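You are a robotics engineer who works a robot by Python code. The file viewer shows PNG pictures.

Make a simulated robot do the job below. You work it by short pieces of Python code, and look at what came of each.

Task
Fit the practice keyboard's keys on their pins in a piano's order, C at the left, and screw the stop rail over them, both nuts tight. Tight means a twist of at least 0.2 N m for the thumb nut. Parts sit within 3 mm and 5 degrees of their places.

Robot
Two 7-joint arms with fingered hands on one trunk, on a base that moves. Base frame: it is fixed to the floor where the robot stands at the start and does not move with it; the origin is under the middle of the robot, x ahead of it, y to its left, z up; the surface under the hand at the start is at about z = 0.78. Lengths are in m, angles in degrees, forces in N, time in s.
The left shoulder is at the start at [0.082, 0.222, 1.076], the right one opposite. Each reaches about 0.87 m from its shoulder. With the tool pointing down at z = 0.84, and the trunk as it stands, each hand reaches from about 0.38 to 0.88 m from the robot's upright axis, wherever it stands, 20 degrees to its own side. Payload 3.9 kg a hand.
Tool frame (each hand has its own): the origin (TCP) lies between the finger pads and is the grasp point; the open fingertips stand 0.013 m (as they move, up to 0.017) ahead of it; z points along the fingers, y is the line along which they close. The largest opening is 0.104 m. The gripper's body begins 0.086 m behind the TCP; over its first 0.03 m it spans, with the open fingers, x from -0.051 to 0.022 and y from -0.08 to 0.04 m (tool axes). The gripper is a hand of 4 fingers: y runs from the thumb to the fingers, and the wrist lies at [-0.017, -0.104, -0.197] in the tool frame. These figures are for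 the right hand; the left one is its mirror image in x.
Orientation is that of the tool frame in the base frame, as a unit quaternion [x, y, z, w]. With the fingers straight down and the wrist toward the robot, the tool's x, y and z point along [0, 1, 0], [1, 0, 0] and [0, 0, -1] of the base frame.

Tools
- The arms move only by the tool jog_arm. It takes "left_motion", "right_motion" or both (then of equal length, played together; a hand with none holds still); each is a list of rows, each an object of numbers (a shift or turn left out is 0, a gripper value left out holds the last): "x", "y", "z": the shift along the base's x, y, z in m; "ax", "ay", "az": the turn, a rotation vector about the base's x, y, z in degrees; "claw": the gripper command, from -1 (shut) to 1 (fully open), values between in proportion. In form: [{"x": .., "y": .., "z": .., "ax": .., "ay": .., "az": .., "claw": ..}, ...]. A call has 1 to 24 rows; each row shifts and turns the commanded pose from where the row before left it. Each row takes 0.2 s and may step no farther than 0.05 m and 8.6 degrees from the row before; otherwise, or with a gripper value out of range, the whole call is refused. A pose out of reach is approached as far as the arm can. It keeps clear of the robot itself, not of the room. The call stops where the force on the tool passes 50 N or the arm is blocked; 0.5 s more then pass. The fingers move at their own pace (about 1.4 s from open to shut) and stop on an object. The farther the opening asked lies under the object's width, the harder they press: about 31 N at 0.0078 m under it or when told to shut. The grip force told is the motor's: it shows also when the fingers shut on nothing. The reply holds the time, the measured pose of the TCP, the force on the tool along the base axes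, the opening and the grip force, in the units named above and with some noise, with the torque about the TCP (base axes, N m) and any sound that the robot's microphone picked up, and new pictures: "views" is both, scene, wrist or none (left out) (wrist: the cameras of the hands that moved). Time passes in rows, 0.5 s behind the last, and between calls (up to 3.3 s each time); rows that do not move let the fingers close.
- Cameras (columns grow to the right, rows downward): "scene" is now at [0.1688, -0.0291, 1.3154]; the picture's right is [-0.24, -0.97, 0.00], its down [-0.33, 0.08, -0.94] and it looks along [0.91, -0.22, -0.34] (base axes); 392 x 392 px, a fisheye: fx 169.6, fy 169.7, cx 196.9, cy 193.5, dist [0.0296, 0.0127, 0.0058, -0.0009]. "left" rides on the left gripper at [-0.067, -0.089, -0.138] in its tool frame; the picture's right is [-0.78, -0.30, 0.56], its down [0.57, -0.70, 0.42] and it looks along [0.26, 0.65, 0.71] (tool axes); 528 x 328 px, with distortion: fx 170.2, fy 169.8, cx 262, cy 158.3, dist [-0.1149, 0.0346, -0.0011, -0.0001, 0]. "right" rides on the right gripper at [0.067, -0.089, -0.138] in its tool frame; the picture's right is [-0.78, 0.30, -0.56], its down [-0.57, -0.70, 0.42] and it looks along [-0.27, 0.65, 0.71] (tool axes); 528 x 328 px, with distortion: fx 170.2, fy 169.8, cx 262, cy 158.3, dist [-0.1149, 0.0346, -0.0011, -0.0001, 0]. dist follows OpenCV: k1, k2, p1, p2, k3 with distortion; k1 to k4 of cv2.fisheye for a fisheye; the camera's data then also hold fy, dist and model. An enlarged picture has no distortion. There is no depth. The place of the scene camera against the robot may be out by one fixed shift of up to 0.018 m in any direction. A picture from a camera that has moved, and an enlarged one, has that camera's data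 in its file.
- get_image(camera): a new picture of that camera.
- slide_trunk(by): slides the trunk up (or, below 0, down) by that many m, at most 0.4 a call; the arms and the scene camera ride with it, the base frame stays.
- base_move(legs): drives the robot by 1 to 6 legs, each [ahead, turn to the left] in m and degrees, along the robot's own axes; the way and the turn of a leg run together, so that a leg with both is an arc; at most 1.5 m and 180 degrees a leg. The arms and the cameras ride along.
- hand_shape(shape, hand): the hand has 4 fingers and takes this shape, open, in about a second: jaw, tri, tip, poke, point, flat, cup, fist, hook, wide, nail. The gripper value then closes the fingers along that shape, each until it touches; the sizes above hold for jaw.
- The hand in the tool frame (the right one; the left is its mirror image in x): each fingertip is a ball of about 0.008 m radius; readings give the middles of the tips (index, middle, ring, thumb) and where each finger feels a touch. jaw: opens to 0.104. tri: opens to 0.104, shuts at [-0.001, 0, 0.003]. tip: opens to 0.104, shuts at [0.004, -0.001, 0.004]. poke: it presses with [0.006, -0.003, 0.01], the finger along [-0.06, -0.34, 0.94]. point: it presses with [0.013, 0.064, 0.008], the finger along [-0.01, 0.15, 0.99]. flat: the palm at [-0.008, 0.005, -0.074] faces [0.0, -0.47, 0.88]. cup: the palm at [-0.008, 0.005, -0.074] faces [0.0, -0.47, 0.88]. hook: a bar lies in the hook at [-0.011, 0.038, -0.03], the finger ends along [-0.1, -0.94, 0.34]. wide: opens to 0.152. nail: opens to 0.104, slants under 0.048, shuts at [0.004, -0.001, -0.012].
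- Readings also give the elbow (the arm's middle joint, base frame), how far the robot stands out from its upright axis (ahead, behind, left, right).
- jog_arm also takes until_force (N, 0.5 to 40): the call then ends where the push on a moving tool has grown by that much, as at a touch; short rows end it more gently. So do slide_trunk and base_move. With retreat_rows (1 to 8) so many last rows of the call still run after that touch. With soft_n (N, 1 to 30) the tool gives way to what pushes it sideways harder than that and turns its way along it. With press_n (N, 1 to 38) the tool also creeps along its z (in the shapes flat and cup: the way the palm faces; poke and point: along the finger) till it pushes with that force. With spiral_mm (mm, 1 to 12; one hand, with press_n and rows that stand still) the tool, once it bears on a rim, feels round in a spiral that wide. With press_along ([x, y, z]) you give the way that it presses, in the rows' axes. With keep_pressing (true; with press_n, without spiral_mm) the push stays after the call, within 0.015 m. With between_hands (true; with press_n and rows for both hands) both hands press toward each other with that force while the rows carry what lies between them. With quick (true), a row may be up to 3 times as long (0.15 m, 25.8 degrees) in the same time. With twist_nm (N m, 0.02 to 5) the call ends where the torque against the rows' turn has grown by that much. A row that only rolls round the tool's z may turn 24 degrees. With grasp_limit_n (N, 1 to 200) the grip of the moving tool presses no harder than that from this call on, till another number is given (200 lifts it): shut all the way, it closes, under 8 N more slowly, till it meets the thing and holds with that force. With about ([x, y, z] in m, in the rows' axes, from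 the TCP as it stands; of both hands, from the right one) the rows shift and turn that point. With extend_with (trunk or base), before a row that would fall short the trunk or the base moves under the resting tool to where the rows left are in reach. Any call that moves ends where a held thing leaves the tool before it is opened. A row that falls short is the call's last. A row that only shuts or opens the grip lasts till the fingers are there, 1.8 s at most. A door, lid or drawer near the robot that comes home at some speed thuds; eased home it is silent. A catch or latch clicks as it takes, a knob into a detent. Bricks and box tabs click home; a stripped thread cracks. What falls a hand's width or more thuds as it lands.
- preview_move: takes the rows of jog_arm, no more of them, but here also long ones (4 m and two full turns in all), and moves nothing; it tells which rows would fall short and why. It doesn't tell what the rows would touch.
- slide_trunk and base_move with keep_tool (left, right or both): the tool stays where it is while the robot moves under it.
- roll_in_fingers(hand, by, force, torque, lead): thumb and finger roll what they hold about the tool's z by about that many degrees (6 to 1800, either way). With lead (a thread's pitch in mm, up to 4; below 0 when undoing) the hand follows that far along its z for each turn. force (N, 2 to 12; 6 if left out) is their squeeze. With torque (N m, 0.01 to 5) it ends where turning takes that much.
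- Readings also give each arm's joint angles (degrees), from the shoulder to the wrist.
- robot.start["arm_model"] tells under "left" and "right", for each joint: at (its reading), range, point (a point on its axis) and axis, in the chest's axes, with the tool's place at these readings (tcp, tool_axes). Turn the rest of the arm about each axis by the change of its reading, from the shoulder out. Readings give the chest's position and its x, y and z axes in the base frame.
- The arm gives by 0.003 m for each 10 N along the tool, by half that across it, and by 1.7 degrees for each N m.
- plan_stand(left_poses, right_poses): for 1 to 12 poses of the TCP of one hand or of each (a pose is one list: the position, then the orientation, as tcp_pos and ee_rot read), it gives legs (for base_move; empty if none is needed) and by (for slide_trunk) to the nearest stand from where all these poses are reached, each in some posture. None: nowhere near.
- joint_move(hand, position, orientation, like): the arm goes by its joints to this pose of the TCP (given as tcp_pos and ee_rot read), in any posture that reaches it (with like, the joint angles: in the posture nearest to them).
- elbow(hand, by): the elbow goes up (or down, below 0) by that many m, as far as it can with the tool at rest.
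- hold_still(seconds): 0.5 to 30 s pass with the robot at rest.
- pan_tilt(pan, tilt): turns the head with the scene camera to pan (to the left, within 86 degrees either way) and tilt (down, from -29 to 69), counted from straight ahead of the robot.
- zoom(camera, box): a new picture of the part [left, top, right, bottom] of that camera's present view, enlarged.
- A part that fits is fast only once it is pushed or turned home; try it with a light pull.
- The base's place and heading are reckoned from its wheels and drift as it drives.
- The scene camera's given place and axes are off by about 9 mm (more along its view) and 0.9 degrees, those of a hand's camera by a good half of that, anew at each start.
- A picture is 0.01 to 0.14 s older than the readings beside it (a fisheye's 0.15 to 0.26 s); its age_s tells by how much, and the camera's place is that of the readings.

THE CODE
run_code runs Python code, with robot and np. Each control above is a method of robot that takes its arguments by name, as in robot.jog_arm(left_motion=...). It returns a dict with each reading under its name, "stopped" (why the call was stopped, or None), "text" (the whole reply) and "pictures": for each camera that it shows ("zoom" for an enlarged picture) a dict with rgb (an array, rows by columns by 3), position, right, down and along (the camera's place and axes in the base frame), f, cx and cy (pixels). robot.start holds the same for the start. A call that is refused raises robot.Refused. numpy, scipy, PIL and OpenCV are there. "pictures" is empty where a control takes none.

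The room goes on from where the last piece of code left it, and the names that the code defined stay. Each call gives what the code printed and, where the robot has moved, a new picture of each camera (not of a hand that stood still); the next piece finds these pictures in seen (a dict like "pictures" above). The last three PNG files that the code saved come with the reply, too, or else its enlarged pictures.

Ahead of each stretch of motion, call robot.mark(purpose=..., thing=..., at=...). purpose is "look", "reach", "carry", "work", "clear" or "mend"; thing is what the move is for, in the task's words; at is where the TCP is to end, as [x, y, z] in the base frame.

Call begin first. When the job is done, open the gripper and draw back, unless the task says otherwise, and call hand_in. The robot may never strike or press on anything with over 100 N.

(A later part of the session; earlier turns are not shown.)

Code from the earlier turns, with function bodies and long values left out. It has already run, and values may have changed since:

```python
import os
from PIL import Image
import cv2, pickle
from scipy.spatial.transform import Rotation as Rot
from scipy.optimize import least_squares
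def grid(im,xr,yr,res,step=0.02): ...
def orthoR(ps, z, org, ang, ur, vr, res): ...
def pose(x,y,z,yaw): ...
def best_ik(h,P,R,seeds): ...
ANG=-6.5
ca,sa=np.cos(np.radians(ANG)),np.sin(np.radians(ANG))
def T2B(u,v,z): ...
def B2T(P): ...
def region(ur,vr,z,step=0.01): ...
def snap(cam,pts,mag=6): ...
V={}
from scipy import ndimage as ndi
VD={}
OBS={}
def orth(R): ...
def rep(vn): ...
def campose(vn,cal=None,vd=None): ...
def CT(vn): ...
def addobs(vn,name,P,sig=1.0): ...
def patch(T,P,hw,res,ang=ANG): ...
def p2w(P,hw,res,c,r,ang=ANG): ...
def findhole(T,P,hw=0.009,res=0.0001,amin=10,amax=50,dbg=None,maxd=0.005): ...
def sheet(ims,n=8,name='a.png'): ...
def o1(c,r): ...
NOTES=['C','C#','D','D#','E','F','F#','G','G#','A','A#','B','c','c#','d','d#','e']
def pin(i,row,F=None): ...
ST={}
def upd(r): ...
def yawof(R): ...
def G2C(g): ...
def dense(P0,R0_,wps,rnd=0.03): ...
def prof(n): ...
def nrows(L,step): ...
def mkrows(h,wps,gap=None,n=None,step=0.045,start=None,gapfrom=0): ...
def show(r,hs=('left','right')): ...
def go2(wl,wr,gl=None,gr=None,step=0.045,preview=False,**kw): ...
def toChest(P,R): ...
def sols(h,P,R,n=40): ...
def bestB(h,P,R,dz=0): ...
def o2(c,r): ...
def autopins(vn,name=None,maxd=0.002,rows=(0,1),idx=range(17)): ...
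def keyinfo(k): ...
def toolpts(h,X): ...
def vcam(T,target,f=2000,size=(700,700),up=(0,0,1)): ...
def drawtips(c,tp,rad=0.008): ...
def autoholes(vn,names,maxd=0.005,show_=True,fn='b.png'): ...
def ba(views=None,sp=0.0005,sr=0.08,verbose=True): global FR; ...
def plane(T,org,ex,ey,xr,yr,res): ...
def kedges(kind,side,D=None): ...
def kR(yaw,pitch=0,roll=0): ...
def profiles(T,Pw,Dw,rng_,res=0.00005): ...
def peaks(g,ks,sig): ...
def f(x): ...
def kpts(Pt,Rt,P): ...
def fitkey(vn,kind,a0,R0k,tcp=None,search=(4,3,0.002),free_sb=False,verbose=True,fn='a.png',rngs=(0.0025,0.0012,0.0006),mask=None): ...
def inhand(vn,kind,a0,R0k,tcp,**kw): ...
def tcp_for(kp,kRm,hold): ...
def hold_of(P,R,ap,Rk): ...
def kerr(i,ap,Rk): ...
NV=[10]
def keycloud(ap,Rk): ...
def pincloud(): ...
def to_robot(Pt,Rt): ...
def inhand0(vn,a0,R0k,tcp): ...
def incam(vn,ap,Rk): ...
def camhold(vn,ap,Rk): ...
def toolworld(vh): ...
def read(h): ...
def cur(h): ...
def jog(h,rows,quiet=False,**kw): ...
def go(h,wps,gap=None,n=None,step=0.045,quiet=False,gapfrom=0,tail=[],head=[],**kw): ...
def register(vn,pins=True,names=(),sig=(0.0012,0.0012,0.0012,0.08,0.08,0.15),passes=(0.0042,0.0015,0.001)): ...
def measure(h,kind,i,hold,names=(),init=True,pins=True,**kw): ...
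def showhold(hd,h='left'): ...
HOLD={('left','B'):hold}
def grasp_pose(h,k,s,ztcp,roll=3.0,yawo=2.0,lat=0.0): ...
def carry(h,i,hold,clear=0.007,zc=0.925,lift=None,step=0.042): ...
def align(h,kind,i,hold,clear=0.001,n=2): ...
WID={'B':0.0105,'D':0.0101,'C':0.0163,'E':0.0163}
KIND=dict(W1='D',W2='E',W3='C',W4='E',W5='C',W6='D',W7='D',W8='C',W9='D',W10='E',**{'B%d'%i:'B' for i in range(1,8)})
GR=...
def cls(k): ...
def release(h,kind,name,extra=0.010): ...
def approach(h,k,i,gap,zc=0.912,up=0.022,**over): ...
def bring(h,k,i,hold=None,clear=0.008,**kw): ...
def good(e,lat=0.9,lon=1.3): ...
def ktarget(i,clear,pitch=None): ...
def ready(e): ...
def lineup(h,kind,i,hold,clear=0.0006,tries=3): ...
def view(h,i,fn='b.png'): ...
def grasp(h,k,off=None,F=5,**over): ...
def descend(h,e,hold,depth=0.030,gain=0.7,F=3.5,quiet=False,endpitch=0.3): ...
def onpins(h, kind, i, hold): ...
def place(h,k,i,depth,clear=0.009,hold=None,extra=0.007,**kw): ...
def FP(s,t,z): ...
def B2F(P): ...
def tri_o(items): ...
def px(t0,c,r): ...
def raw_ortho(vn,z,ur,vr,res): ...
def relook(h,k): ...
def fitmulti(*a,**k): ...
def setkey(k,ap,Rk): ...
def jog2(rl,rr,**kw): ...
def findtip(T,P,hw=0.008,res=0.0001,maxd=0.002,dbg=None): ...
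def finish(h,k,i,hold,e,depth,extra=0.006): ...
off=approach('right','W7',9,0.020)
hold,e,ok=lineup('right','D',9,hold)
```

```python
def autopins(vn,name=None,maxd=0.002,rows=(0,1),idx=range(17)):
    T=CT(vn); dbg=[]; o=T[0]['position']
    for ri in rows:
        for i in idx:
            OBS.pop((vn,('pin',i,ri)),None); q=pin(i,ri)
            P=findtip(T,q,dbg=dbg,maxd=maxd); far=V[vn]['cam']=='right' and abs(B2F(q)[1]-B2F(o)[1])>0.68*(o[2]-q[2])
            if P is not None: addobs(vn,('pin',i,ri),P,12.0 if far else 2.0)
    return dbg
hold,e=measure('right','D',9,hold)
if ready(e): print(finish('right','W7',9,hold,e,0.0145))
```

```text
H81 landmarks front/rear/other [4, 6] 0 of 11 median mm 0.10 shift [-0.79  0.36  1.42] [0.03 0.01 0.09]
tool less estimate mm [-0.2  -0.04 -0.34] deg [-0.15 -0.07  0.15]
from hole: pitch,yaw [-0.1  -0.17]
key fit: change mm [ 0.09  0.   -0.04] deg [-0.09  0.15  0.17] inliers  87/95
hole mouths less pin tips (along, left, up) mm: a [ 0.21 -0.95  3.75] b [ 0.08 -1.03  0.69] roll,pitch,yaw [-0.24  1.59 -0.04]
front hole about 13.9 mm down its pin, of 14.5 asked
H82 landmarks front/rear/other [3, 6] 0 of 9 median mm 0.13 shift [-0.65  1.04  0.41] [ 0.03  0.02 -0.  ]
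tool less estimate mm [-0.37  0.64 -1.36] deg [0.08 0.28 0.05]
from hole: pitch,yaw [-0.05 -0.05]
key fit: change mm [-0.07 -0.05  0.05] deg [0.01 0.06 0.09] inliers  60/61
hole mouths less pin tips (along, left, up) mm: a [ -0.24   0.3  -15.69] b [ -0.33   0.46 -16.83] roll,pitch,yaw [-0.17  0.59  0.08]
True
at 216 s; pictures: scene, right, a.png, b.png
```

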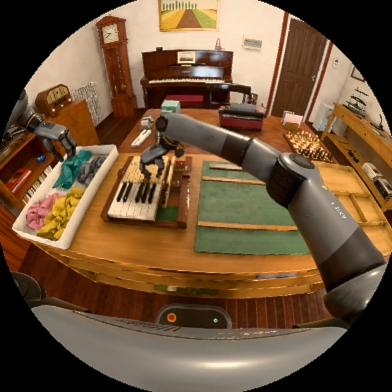

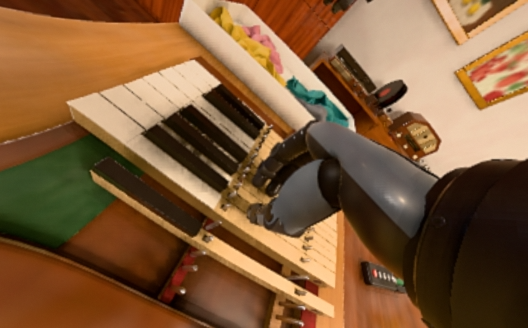

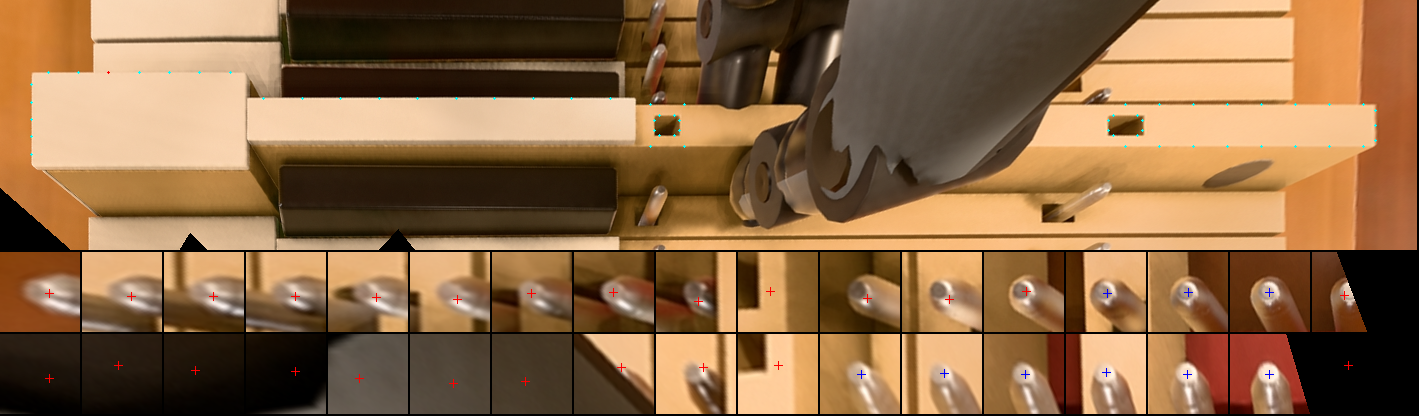

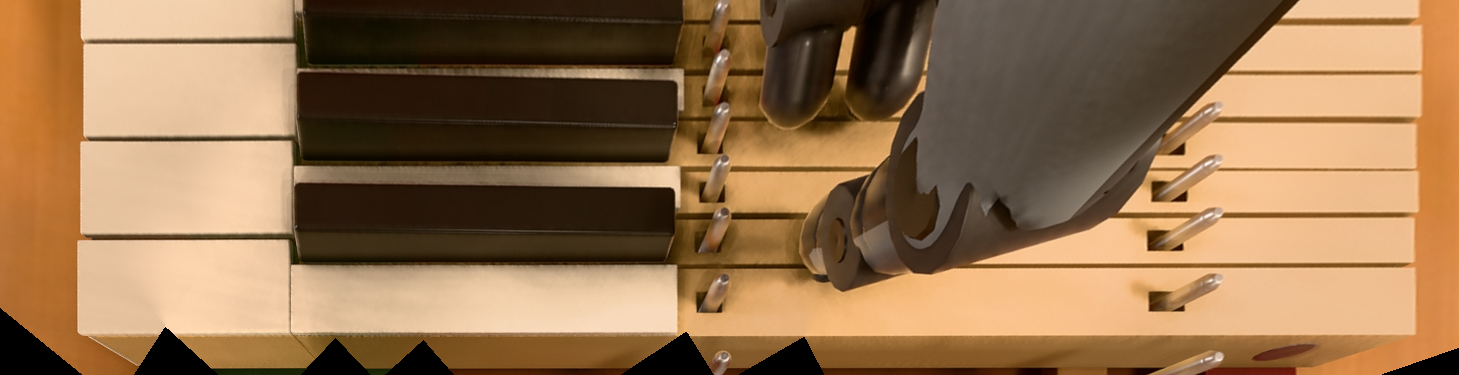

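```python
off=approach('right','W8',12,0.022,roll=0.0,lat=0.003,ztcp=0.0,yawo=2.0,s=0.023,up=0.02)
print(ST['right_fingertips'],ST['right_finger_gap'])
```

```text
key fit: change mm [-0.73 -0.27  0.56] deg [ 0.02 -0.05  0.04] inliers  80/97
seen from the key, tool less estimate mm [ 0.58 -0.5   0.71] deg [ 0.25 -0.36  0.19]
[[0.0086, 0.019, 0.0038], [-0.0111, 0.0191, 0.0048], [-0.03, -0.0065, -0.0537], [-0.0001, -0.02, 0.0027]] 0.0217
at 220 s; pictures: scene, right, c.png
```

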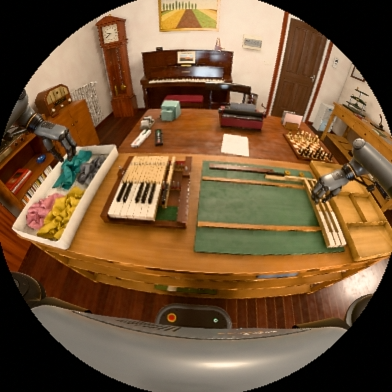

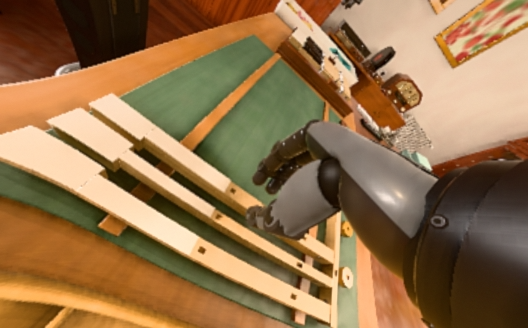

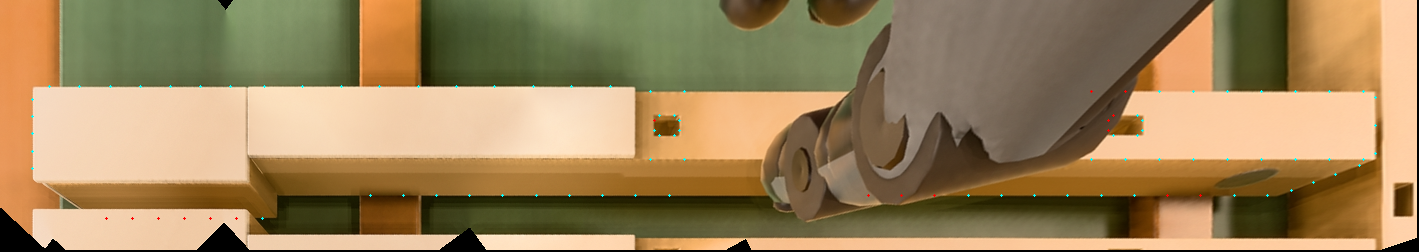

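```python
def nudge_grasp(h,k,off,s,yawo):
    w=WID[KIND[k]]/2*1e3; ty=-ST[h+'_fingertips'][3][1]*1e3; ty=0.5*ty+0.5*(ST[h+'_finger_gap']*500+8.7); c=ty-w
    def pose(x,z,roll=0.0):
        G,R=grasp_pose(h,k,s=s,ztcp=z*1e-3,roll=roll,yawo=yawo,lat=(c-x)*1e-3); return G-off[0]*0.8,R
    r=go(h,[pose(8.2,6.2)],step=0.008,until_force=3,quiet=True); print('dip',r.get(h+'_touch'))
    if r['stopped'] and cur(h)[0][2]-pose(8.2,6.2)[0][2]>0.003: raise RuntimeError('stopped early')
    r=go(h,[pose(0.6,5.2)],n=3,until_force=5,quiet=True); print('slide',r.get(h+'_touch'))
    if r['stopped']: raise RuntimeError('the key did not slide')
    r=go(h,[pose(2.2,2.5,1.0)+(0.001,),pose(2.4,-1.0,2.5)],n=3,until_force=4,quiet=True); print('sink',r.get(h+'_touch'))
    NV[0]+=1; vh='H%d'%NV[0]; a,d,y=keyinfo(k); a=a+np.array([-d[1],d[0],0])*0.007; V[vh]=snap(h,keycloud(a,kR(y))); Pw,Rw=toolworld(vh)
    o=inhand0(vh,a,kR(y),Pw) or (a,kR(y))
    ap,Rk=fitmulti([vh],KIND[k],*o,Pw,rngs=(0.003,0.0018,0.001,0.0005,0.0004),prior=(0.002,0.002,0.0012),fn='c.png'); hd=hold_of(Pw,Rw,ap,Rk); showhold(hd,h); return hd
hd=nudge_grasp('right','W8',off,0.023,2.0)
```

```text
dip None
slide [None, None, None, [-0.001, -0.0116, 0.0054]]
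sink None
from hole: pitch,yaw [-0.32 -2.01]
key fit: change mm [ 0.29 -0.23 -0.05] deg [0.03 0.2  0.35] inliers  87/95
hold: TCP in key frame mm [23.92  2.65 -0.79] key roll,pitch,yaw against upright hand [-2.31  0.05 -3.94]
at 223 s; pictures: scene, right, c.png
```

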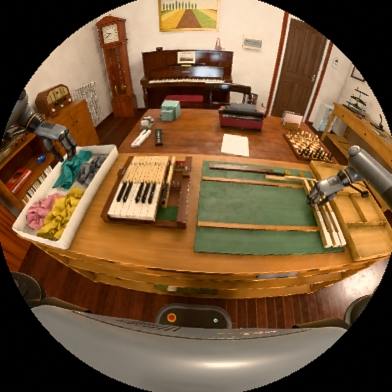

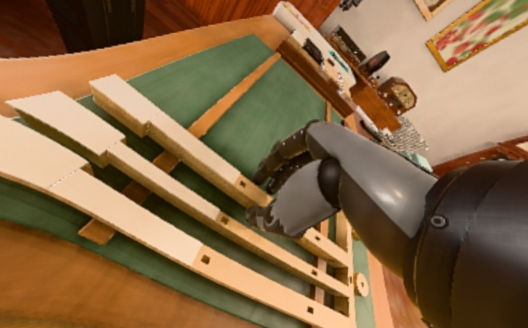

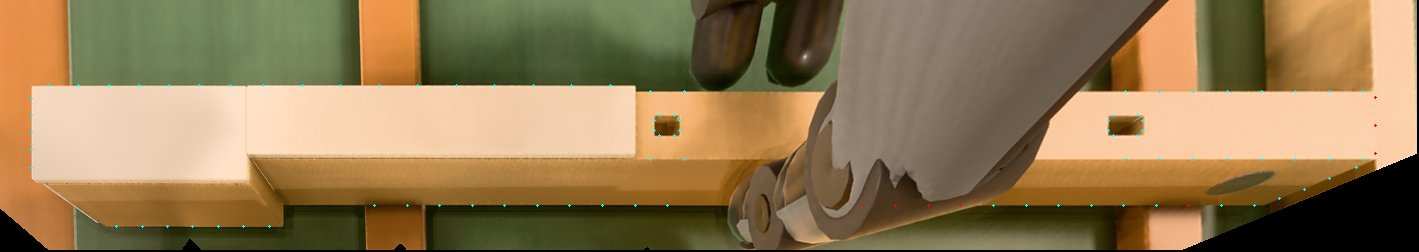

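```python
def close(h,k):
    r=jog(h,[{'claw':-1}],grasp_limit_n=18,quiet=True); t=r.get(h+'_touch'); print('closed: gap',r[h+'_finger_gap'],t)
    if not t or t[3] is None or (t[0] is None and t[1] is None) or np.mean([x[1] for x in t[:2] if x is not None])-t[3][1]<WID[KIND[k]]-0.004: raise RuntimeError('no key in the fingers')
close('right','W8')
h0=HOLD[('right','W')]; h0=(h0[0],h0[1]@kR(2.0,-1.5))
hold,e=bring('right','W8',12,clear=0.009,hold=h0)
hold,e,ok=lineup('right','C',12,hold); print(ok); showhold(hold,'right')
```

```text
closed: gap 0.0126 [[0.0083, 0.009, 0.0028], [-0.0113, 0.0083, 0.0029], None, [-0.0016, -0.0079, 0.0028]]
right uvz [0.7927 0.4654 0.8694] yaw 87.19 tilt [-1.45  4.15] F [-0.2, -0.5, -0.5] T [-0.01, 0.0, 0.0] gap 0.0125 grip 17.9 q [82.5, 23.3, -66.4, 67.2, 109.6, -61.0, -40.7]
clock: 228.9 | right_touch: [[0.0088, 0.0088, 0.0025], [-0.0107, 0.0082, 0.0033], -, [-0.0016, -0.0077, 0.0027]] | right joints allow a turn about the tool's z of: [160.0, -20.0]
H86 landmarks front/rear/other [1, 4] 0 of 6 median mm 0.10 shift [0.62 0.76 1.62] [ 0.02 -0.02  0.03]
tool less estimate mm [-0.07 -1.02  0.38] deg [ 0.1  -0.08 -0.1 ]
from hole: pitch,yaw [-0.97 -2.02]
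key fit: change mm [ 0.3  -0.66  0.12] deg [1.61 0.36 0.73] inliers  86/95
hole mouths less pin tips (along, left, up) mm: a [ 0.56 -0.55 12.32] b [ 0.43 -3.2  10.55] roll,pitch,yaw [ 1.7   0.9  -1.39]
hold: TCP in key frame mm [23.84 -0.2  -1.44] key roll,pitch,yaw against upright hand [-2.42 -0.84 -3.48]
H87 landmarks front/rear/other [2, 4] 0 of 8 median mm 0.06 shift [0.   0.74 0.91] [ 0.01 -0.01  0.06]
tool less estimate mm [0.41 0.26 1.01] deg [ 0.16 -0.25  0.17]
from hole: pitch,yaw [-0.07 -0.16]
key fit: change mm [-0.02  0.03 -0.04] deg [0.09 0.07 0.14] inliers  87/97
hole mouths less pin tips (along, left, up) mm: a [0.6  0.3  4.55] b [0.48 0.59 1.93] roll,pitch,yaw [0.27 1.36 0.15]
True
hold: TCP in key frame mm [23.86 -0.22 -1.4 ] key roll,pitch,yaw against upright hand [-2.33 -0.84 -3.5 ]
at 230 s; pictures: scene, right, a.png
```

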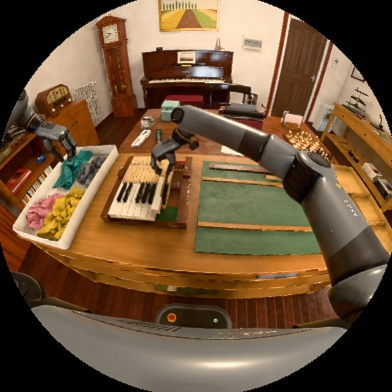

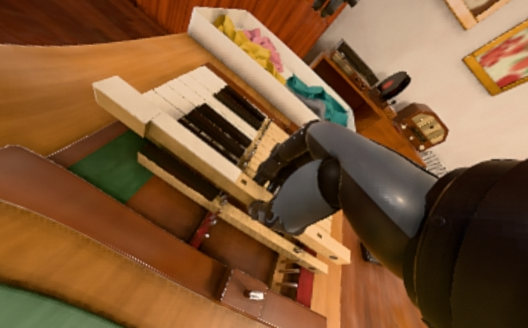

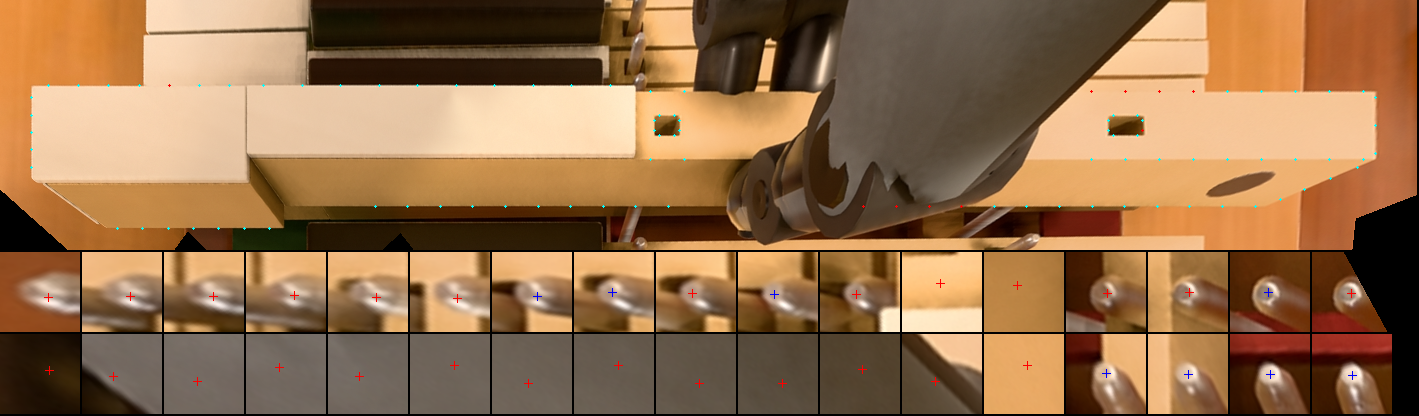

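```python
print(finish('right','W8',12,hold,e,0.0145))
```

```text
front hole about 14.1 mm down its pin, of 14.5 asked
H88 landmarks front/rear/other [0, 4] 0 of 5 median mm 0.07 shift [-0.49 -0.1   0.09] [ 0.01  0.01 -0.03]
tool less estimate mm [ 0.33  0.32 -1.1 ] deg [-0.04  0.23  0.21]
from hole: pitch,yaw [-0.12 -0.6 ]
key fit: change mm [-0.27 -0.08  0.02] deg [-0.04 -0.08  0.06] inliers  58/63
hole mouths less pin tips (along, left, up) mm: a [  0.43   0.43 -15.57] b [  0.34  -0.11 -16.2 ] roll,pitch,yaw [ 0.17  0.33 -0.28]
True
at 233 s; pictures: scene, right, a.png, b.png
```

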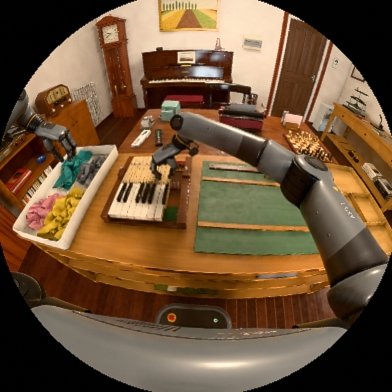

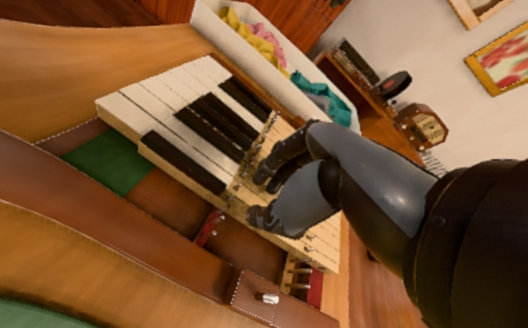

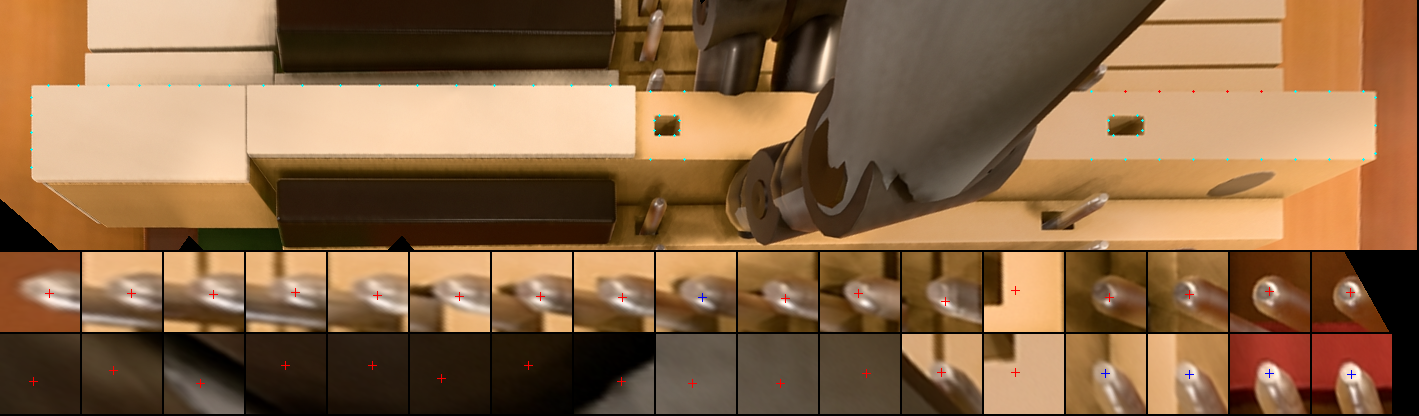

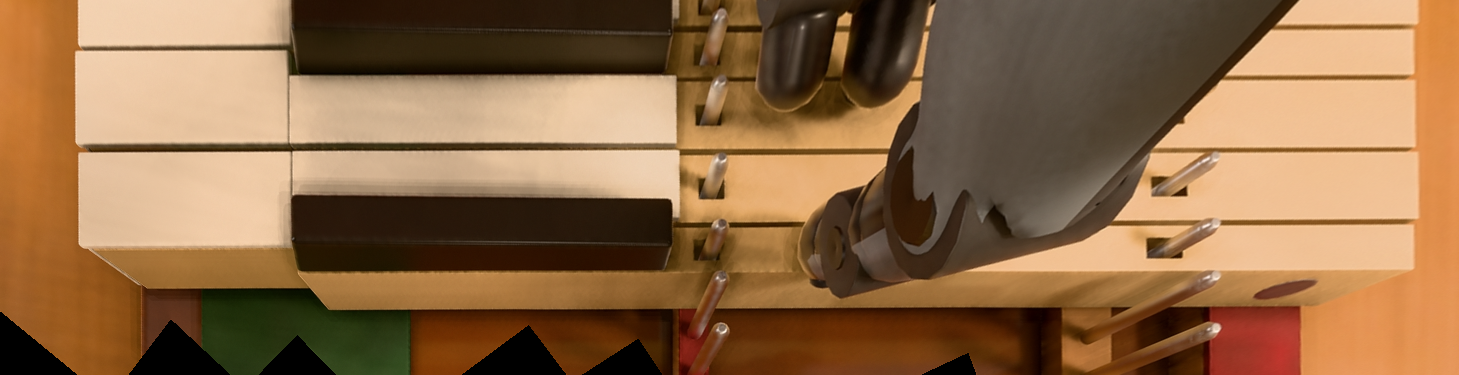

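```python
from scipy.spatial import ConvexHull
PROF=[(0.0,1.1),(1.5,1.55),(4.0,2.0),(9.5,2.0)]
def outline(o,q,prof_=None,n=40):
    th=np.linspace(0,2*np.pi,48,endpoint=False); pts=[]
    for hh,rr in (prof_ or PROF):
        C=np.c_[q[0]+rr*1e-3*np.cos(th),q[1]+rr*1e-3*np.sin(th)]; k=(o[2]-q[2])/(o[2]-q[2]+hh*1e-3); pts.append(o[:2]+(C-o[:2])*k-q[:2])
    A=np.vstack(pts); Hh=A[ConvexHull(A).vertices]; Hh=np.vstack([Hh,Hh[:1]]); L=np.r_[0,np.cumsum(np.linalg.norm(np.diff(Hh,axis=0),axis=1))]
    s=np.arange(0,L[-1],0.0004); X=np.c_[np.interp(s,L,Hh[:,0]),np.interp(s,L,Hh[:,1])]; Tn=np.roll(X,-1,0)-np.roll(X,1,0); Nn=np.c_[Tn[:,1],-Tn[:,0]]; Nn/=np.linalg.norm(Nn,axis=1)[:,None]
    away=(q[:2]-o[:2])/np.linalg.norm(q[:2]-o[:2]); keep=(Nn@away>-0.2)&(X@away>-0.007)
    return X[keep],Nn[keep]
def scoremap(T,q,hw=0.0135,res=0.0001,rg=0.0055,prof_=None):
    o=T[0]['position']; im=patch(T,q,hw,res); x=cv2.GaussianBlur(im.astype(np.float32),(0,0),1.8); valid=cv2.erode((im.sum(-1)>0).astype(np.uint8),np.ones((11,11)))
    gc=cv2.Sobel(x,-1,1,0)/8*valid[...,None]; gr=cv2.Sobel(x,-1,0,1)/8*valid[...,None]
    X,Nn=outline(o,q,prof_); c0=hw/res; m=int(rg/res); S=np.zeros((2*m+1,2*m+1),np.float32); pts=[]; wsum=0
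    away=(q[:2]-o[:2])/np.linalg.norm(q[:2]-o[:2])
    for p_,n_ in zip(X,Nn):
        r=int(round(c0-(p_[0]*ca+p_[1]*sa)/res)); c=int(round(c0-(-p_[0]*sa+p_[1]*ca)/res)); nr=-(n_[0]*ca+n_[1]*sa); nc=-(-n_[0]*sa+n_[1]*ca); pts.append((c,r))
        a=np.linalg.norm(gc[r-m:r+m+1,c-m:c+m+1]*nc+gr[r-m:r+m+1,c-m:c+m+1]*nr,axis=-1); b=np.linalg.norm(-gc[r-m:r+m+1,c-m:c+m+1]*nr+gr[r-m:r+m+1,c-m:c+m+1]*nc,axis=-1)
        w=1+1.5*max(0,n_@away); S+=w*np.tanh(np.maximum(a-b,0)/7); wsum+=w
    return S/wsum,im,np.array(pts),m
def register2(vn,sig=(0.0012,0.0012,0.0012,0.06,0.06,0.12),prof_=None,**kw):
    VD[vn]=np.zeros(6); T=CT(vn); o=T[0]['position']; res=0.0001; M=[]
    for ri in (0,1):
        for i in range(17):
            q=pin(i,ri)
            if abs(B2F(q)[1]-B2F(o)[1])>1.25*(o[2]-q[2]): continue
            S,im,pts,m=scoremap(T,q,prof_=prof_)
            if S.max()>0.42: M.append((i,ri,q,S,im,pts))
    if len(M)<2: register.n=0; print('NO LANDMARKS'); return []
    g=np.arange(-0.0036,0.00361,0.0002); DU,DV,DZ=np.meshgrid(g,g,g,indexing='ij'); tot=-(DU**2+DV**2+DZ**2)/0.0036**2*0.15
    def offs(q,du,dv,dz):
        rel=B2T(q-o); return -du+rel[0]/rel[2]*dz,-dv+rel[1]/rel[2]*dz
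    for i,ri,q,S,im,pts in M:
        a,b=offs(q,DU,DV,DZ); Sm=np.maximum(ndi.maximum_filter(S,3)-0.3,0); tot=tot+Sm[np.clip(np.round(m-a/res).astype(int),0,2*m),np.clip(np.round(m-b/res).astype(int),0,2*m)]
    k=np.unravel_index(np.argmax(tot),tot.shape); d=(DU[k],DV[k],DZ[k]); ob=[]; dbg=[]; R_,C_=np.mgrid[:2*m+1,:2*m+1]; Rc,pc=campose(vn)
    for i,ri,q,S,im,pts in M:
        a,b=offs(q,*d); near=np.hypot(R_-(m-a/res),C_-(m-b/res))<7; r,c=np.unravel_index(np.argmax(S*near),S.shape); ok=S[r,c]>0.42 and np.hypot(r-(m-a/res),c-(m-b/res))<6
        im=im.copy()
        for p_ in pts: cv2.circle(im,(int(p_[0]+c-m),int(p_[1]+r-m)),0,(0,0,255) if ok else (255,0,0),-1)
        c0=135; dbg.append(im[c0+r-m-40:c0+r-m+40,c0+c-m-40:c0+c-m+40])
        if ok:
            Pq=q+T2B((m-r)*res,(m-c)*res,0); dd=Rc@(Pq-pc); ob.append((q,dd/np.linalg.norm(dd),ri))
    X=np.array([v[0] for v in ob]); D=np.array([v[1] for v in ob]); sg=np.r_[sig[:3],np.radians(sig[3:])]
    def err(x):
        R,p=campose(vn,None,x); return np.cross((X-p)@R.T,D)
    w=np.ones(len(ob)); x=np.r_[T2B(*d),0,0,0]
    for it in range(6):
        x=least_squares(lambda x:np.r_[(err(x)/0.00018*w[:,None]).ravel(),x/sg],x,x_scale=1e-3).x; e=np.linalg.norm(err(x),axis=1); w=1/np.sqrt(1+(e/0.0002)**2)
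    VD[vn]=x; register.n=int((e<0.0003).sum())
    print(vn,'outlines front/rear',[sum(1 for v,e_ in zip(ob,e) if v[2]==j and e_<0.0003) for j in (0,1)],'of',len(ob),'median mm %.2f'%(np.median(e)*1e3),'shift',np.round(x[:3]*1e3,2),np.round(np.degrees(x[3:]),2))
    return dbg
register1=register
dbg=[]
for vn in ('H13','H65','H69','H70','H75','H81','H87','H88'):
    register1(vn); d_=register2(vn); dbg+=d_[:17]+[np.zeros((80,80,3),np.uint8)]*(17-len(d_[:17]))
sheet(dbg,17,'a.png')
```

```text
H13 landmarks front/rear/other [5, 9] 0 of 14 median mm 0.04 shift [ 0.09  0.87 -0.12] [ 0.04  0.   -0.06]
H13 outlines front/rear [5, 10] of 15 median mm 0.09 shift [ 0.57  0.86 -0.62] [ 0.02  0.01 -0.11]
H65 landmarks front/rear/other [7, 8] 0 of 15 median mm 0.08 shift [ 0.56  0.17 -0.08] [ 0.01  0.05 -0.04]
H65 outlines front/rear [8, 7] of 17 median mm 0.16 shift [ 0.71  0.09 -0.36] [ 0.04  0.02 -0.09]
H69 landmarks front/rear/other [5, 5] 0 of 10 median mm 0.08 shift [-1.34 -0.88 -0.16] [-0.01  0.03 -0.06]
H69 outlines front/rear [5, 6] of 11 median mm 0.15 shift [-1.3  -1.43 -0.29] [0.01 0.03 0.05]
H70 landmarks front/rear/other [3, 4] 0 of 8 median mm 0.05 shift [-0.07  1.21  1.66] [ 0.03 -0.02 -0.01]
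H70 outlines front/rear [3, 4] of 9 median mm 0.10 shift [0.07 0.87 1.34] [ 0.03 -0.02  0.04]
H75 landmarks front/rear/other [4, 6] 0 of 10 median mm 0.11 shift [-0.22 -0.04  0.38] [0.02 0.01 0.03]
H75 outlines front/rear [11, 6] of 19 median mm 0.10 shift [-0.62 -0.1   0.58] [ 0.03 -0.01 -0.07]
H81 landmarks front/rear/other [4, 6] 0 of 11 median mm 0.10 shift [-0.79  0.36  1.42] [0.03 0.01 0.09]
H81 outlines front/rear [9, 6] of 17 median mm 0.18 shift [-1.12  0.1   1.4 ] [ 0.02 -0.01  0.06]
H87 landmarks front/rear/other [2, 4] 0 of 8 median mm 0.06 shift [0.   0.74 0.91] [ 0.01 -0.01  0.06]
H87 outlines front/rear [8, 4] of 14 median mm 0.15 shift [-0.1   0.52  0.91] [ 0.02 -0.    0.02]
H88 landmarks front/rear/other [0, 4] 0 of 5 median mm 0.07 shift [-0.49 -0.1   0.09] [ 0.01  0.01 -0.03]
H88 outlines front/rear [6, 3] of 11 median mm 0.14 shift [-0.8  -0.44  0.4 ] [ 0.01  0.01 -0.03]
at 233 s; pictures: a.png
```

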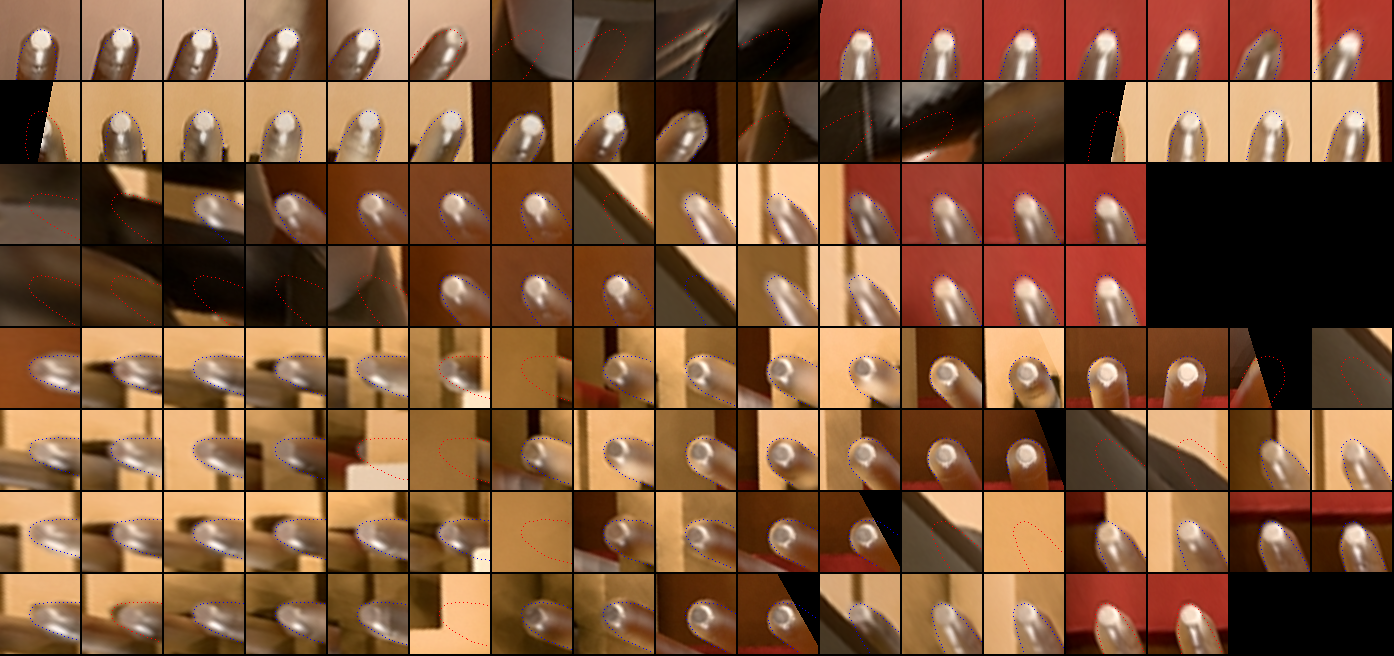

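```python
def register(vn,pins=True,names=(),**kw):
    return register2(vn) if pins and not names else register1(vn,pins=pins,names=names,**kw)
off=approach('right','W9',14,0.016,roll=0.0,lat=0.003,ztcp=0.0,yawo=3.0,s=0.024,up=0.02)
print(ST['right_fingertips'],ST['right_finger_gap'])
hd=nudge_grasp('right','W9',off,0.024,3.0)
```

```text
key fit: change mm [-0.98 -0.32 -0.06] deg [ 0.23 -0.01  0.03] inliers  86/97
seen from the key, tool less estimate mm [0.81 0.49 0.58] deg [-0.23 -0.31 -0.23]
[[0.0075, 0.016, 0.0037], [-0.0102, 0.0155, 0.0039], [-0.0294, -0.0067, -0.0541], [-0.0004, -0.0159, 0.0033]] 0.0143
dip None
slide None
sink None
rear hole not found None
key fit: change mm [ 0.43  3.14 -1.45] deg [-22.79  -0.57  -0.83] inliers  52/97
hold: TCP in key frame mm [23.12 -2.37 -0.36] key roll,pitch,yaw against upright hand [-25.18   0.2   -3.33]
at 240 s; pictures: scene, right, c.png
```

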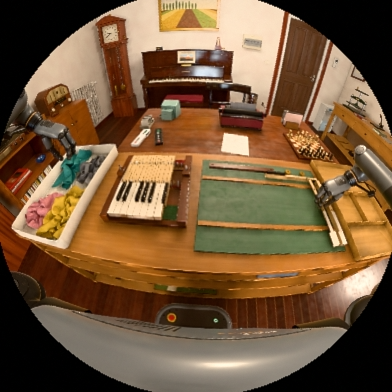

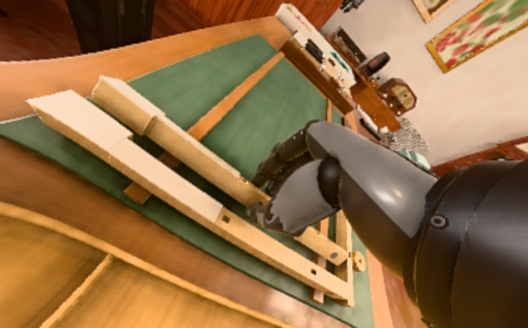

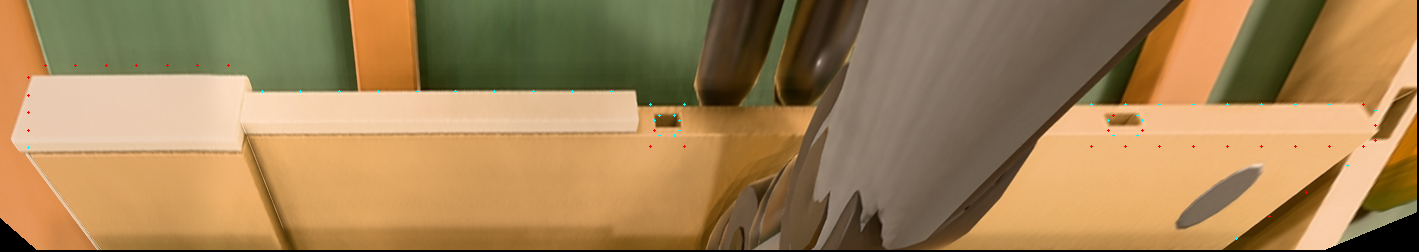

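```python
vh='H%d'%NV[0]; Pw,Rw=toolworld(vh); a,d,y=keyinfo('W9'); K0=kR(y); best=None
for ph in (28,32,36,40):
    R1=K0@Rot.from_euler('x',-ph,degrees=True).as_matrix(); pv=np.array([0,0.005,-0.01975]); a1=a+K0@pv-R1@pv-(off[0]*0-(Pw-cur('right')[0]-off[0]))
    ap,Rk=fitmulti([vh],'D',a1,R1,Pw,rngs=(0.003,0.0018,0.001,0.0005,0.0004),prior=(0.002,0.002,0.002),fn='t%d.png'%ph)
    if best is None or fitmulti.frac>best[0]: best=(fitmulti.frac,ap,Rk,ph)
_,ap,Rk,ph=best; Image.open('t%d.png'%ph).save('c.png'); [os.remove('t%d.png'%p_) for p_ in (28,32,36,40)]
print('roll,pitch,yaw',Rot.from_matrix(K0.T@Rk).as_rotvec(degrees=True))
sh=Pw-cur('right')[0]-off[0]
print('pivot edge at the grip, against the old key frame mm',K0.T@(ap+Rk@[0.024,0.005,-0.01975]-sh-a)*1e3)
print('tips',[np.round(K0.T@(Pw+Rw@np.array(t)-sh-a)*1e3,1) for t in np.array(ST['right_fingertips'])[[0,1,3]]])
```

```text
key fit: change mm [ 0.98  2.39 -0.51] deg [-4.66 -0.03 -0.22] inliers  91/95
key fit: change mm [ 0.99  1.16 -0.77] deg [-0.72 -0.02 -0.21] inliers  91/95
key fit: change mm [ 0.98  0.04 -1.29] deg [ 3.21 -0.01 -0.22] inliers  91/95
key fit: change mm [ 0.98 -0.98 -2.05] deg [ 7.23 -0.   -0.21] inliers  91/95
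roll,pitch,yaw [-32.6577  -0.0807  -0.2073]
pivot edge at the grip, against the old key frame mm [ 25.0093   5.3524 -20.9718]
tips [array([16. , 24.3, -4. ]), array([33.7, 24.6, -4.1]), array([25.3, -7.2, -4.8])]
at 240 s; pictures: c.png
```

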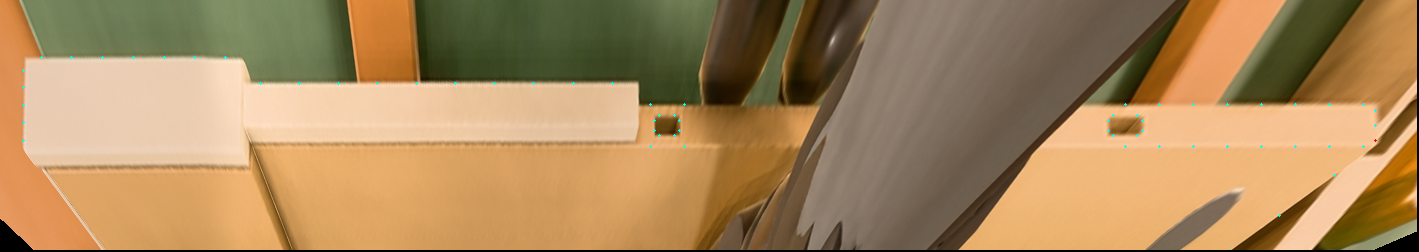

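```python
def gp(k,lat,z,roll,s=0.024,yawo=3.0):
    G,R=grasp_pose('right',k,s=s,ztcp=z*1e-3,roll=roll,yawo=yawo,lat=lat*1e-3); return G-off[0]*0.8,R
robot.mark(purpose='mend',thing='leaning white key',at=list(gp('W9',3.2,1.2,-10)[0]))
r=go('right',[gp('W9',8.0,1.0,-10)+(0.002,),gp('W9',3.3,1.2,-10)],n=6,until_force=3,tail=[{'x':0}])
NV[0]+=1; vh='H%d'%NV[0]; a,d,y=keyinfo('W9'); V[vh]=snap('right',keycloud(a,kR(y))); Pw,Rw=toolworld(vh)
ap,Rk=fitmulti([vh],'D',a,kR(y),Pw,rngs=(0.004,0.003,0.0018,0.001,0.0005,0.0004),prior=(0.002,0.002,0.002),fn='c.png')
```

```text
right uvz [ 0.7119 -0.1664  0.8161] yaw 85.46 tilt [-1.31 -9.86] F [0.1, 0.3, 0.9] T [0.04, 0.0, -0.01] gap 0.0143 grip 0.1 q [51.1, 85.5, -55.1, 75.8, 121.6, -84.4, -92.1]
clock: 242.2 | right joints allow a turn about the tool's z of: [70.0, -100.0]
key fit: change mm [-1.1  -0.39  0.73] deg [-0.61 -0.06 -0.1 ] inliers  90/97
at 242 s; pictures: scene, right, c.png
```

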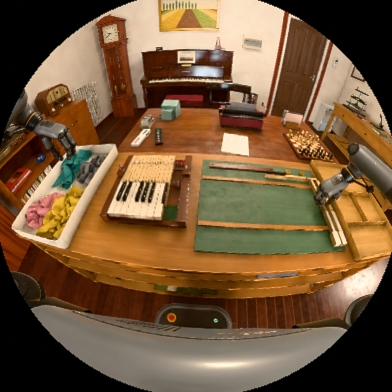

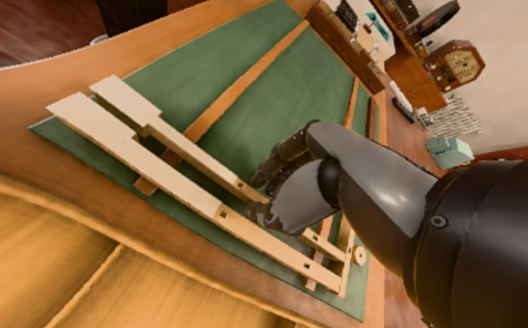

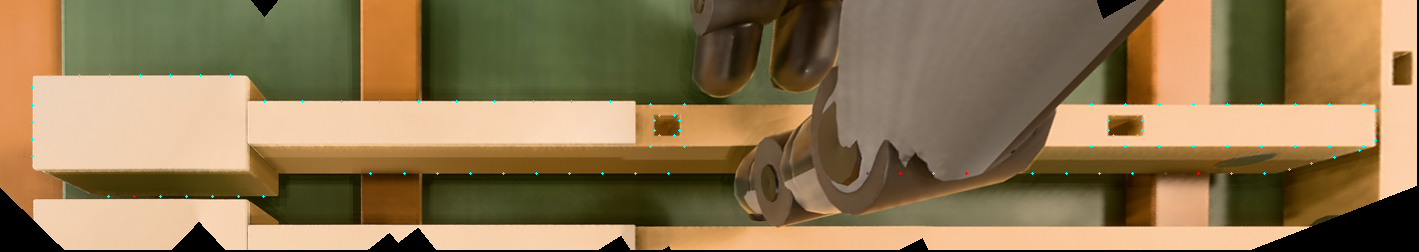

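```python
V[vh]['tiles']+=snap('right',region((0.55,0.9),(-0.3,-0.19),0.80))['tiles']
V['S21']=snap('scene',region((0.53,0.95),(-0.32,-0.15),0.80))
ur=(0.55,0.9);vr=(-0.32,-0.15);res=0.0004
sheet([grid(orthoR(CT(vn),0.7955,(0,0),ANG,ur,vr,res),ur,vr,res,0.02) for vn in (vh,'S21','R2')],3,'a.png')
for vn in (vh,'S21'): print(B2T(campose(vn)[1]))
```

```text
[ 0.6452 -0.2286  0.9702]
[0.3374 0.3213 1.2607]
at 242 s; pictures: a.png
```

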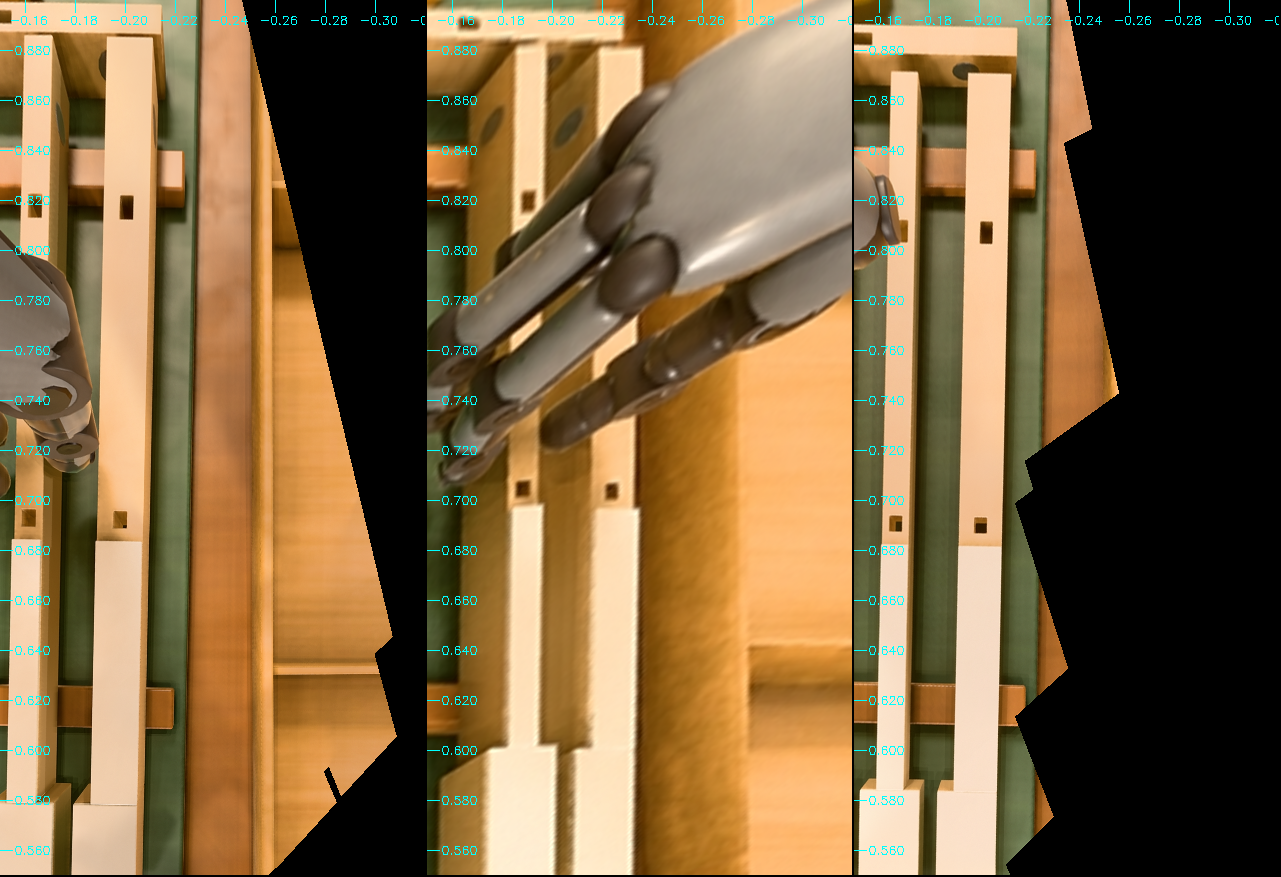

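```python
G,Rg=grasp_pose('right','W10',s=0.022,ztcp=0.019,roll=4.0,yawo=2.0,lat=-0.003); P,R=cur('right')
robot.mark(purpose='reach',thing='white key for e',at=list(G-[0,0,0.02]))
r=go('right',[(P+[0,0,0.024],None,0.008),(G+[0,0,0.004],Rg,0.004),(G,None)],n=6,gap=0.022,gapfrom=3,tail=[{'x':0}],quiet=True)
off=relook('right','W10'); print(ST['right_fingertips'],ST['right_finger_gap'])
tp_=np.array(ST['right_fingertips']); fy=0.5*tp_[:2,1].mean()*1e3+0.5*(ST['right_finger_gap']*500+8.3)+0.25
def p10(x,z): return gp('W10',8.15+x-fy,z,4.0,s=0.022,yawo=2.0)
r=go('right',[p10(8.2,5.3)],step=0.008,until_force=3,quiet=True); print('dip',r.get('right_touch'))
if not r['stopped'] or cur('right')[0][2]-p10(8.2,5.3)[0][2]<0.002:
    r=go('right',[p10(1.2,5.0)],n=3,until_force=5,quiet=True); print('slide',r.get('right_touch'))
    NV[0]+=1; vh='H%d'%NV[0]; a,d,y=keyinfo('W10'); a=a-np.array([-d[1],d[0],0])*0.0068; V[vh]=snap('right',keycloud(a,kR(y))); Pw,Rw=toolworld(vh)
    o=inhand0(vh,a,kR(y),Pw) or (a,kR(y))
    ap,Rk=fitmulti([vh],'E',*o,Pw,rngs=(0.003,0.0018,0.001,0.0005,0.0004),prior=(0.002,0.002,0.0012),fn='c.png'); hd=hold_of(Pw,Rw,ap,Rk); showhold(hd,'right')
```

```text
key fit: change mm [-0.35 -0.21  0.19] deg [ 0.17 -0.04  0.03] inliers  91/97
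seen from the key, tool less estimate mm [-0.15  1.02  0.77] deg [ 0.13 -0.33  0.  ]
[[0.008, 0.0181, 0.0037], [-0.0113, 0.0188, 0.004], [-0.0294, -0.0067, -0.0541], [0.0005, -0.0186, 0.0032]] 0.0204
dip None
slide None
from hole: pitch,yaw [-0.82  2.48]
key fit: change mm [0.47 2.06 0.84] deg [ 0.16  0.8  -1.12] inliers  87/97
hold: TCP in key frame mm [21.8  -3.6   5.62] key roll,pitch,yaw against upright hand [-3.76  0.36 -0.71]
at 246 s; pictures: scene, right, c.png
```

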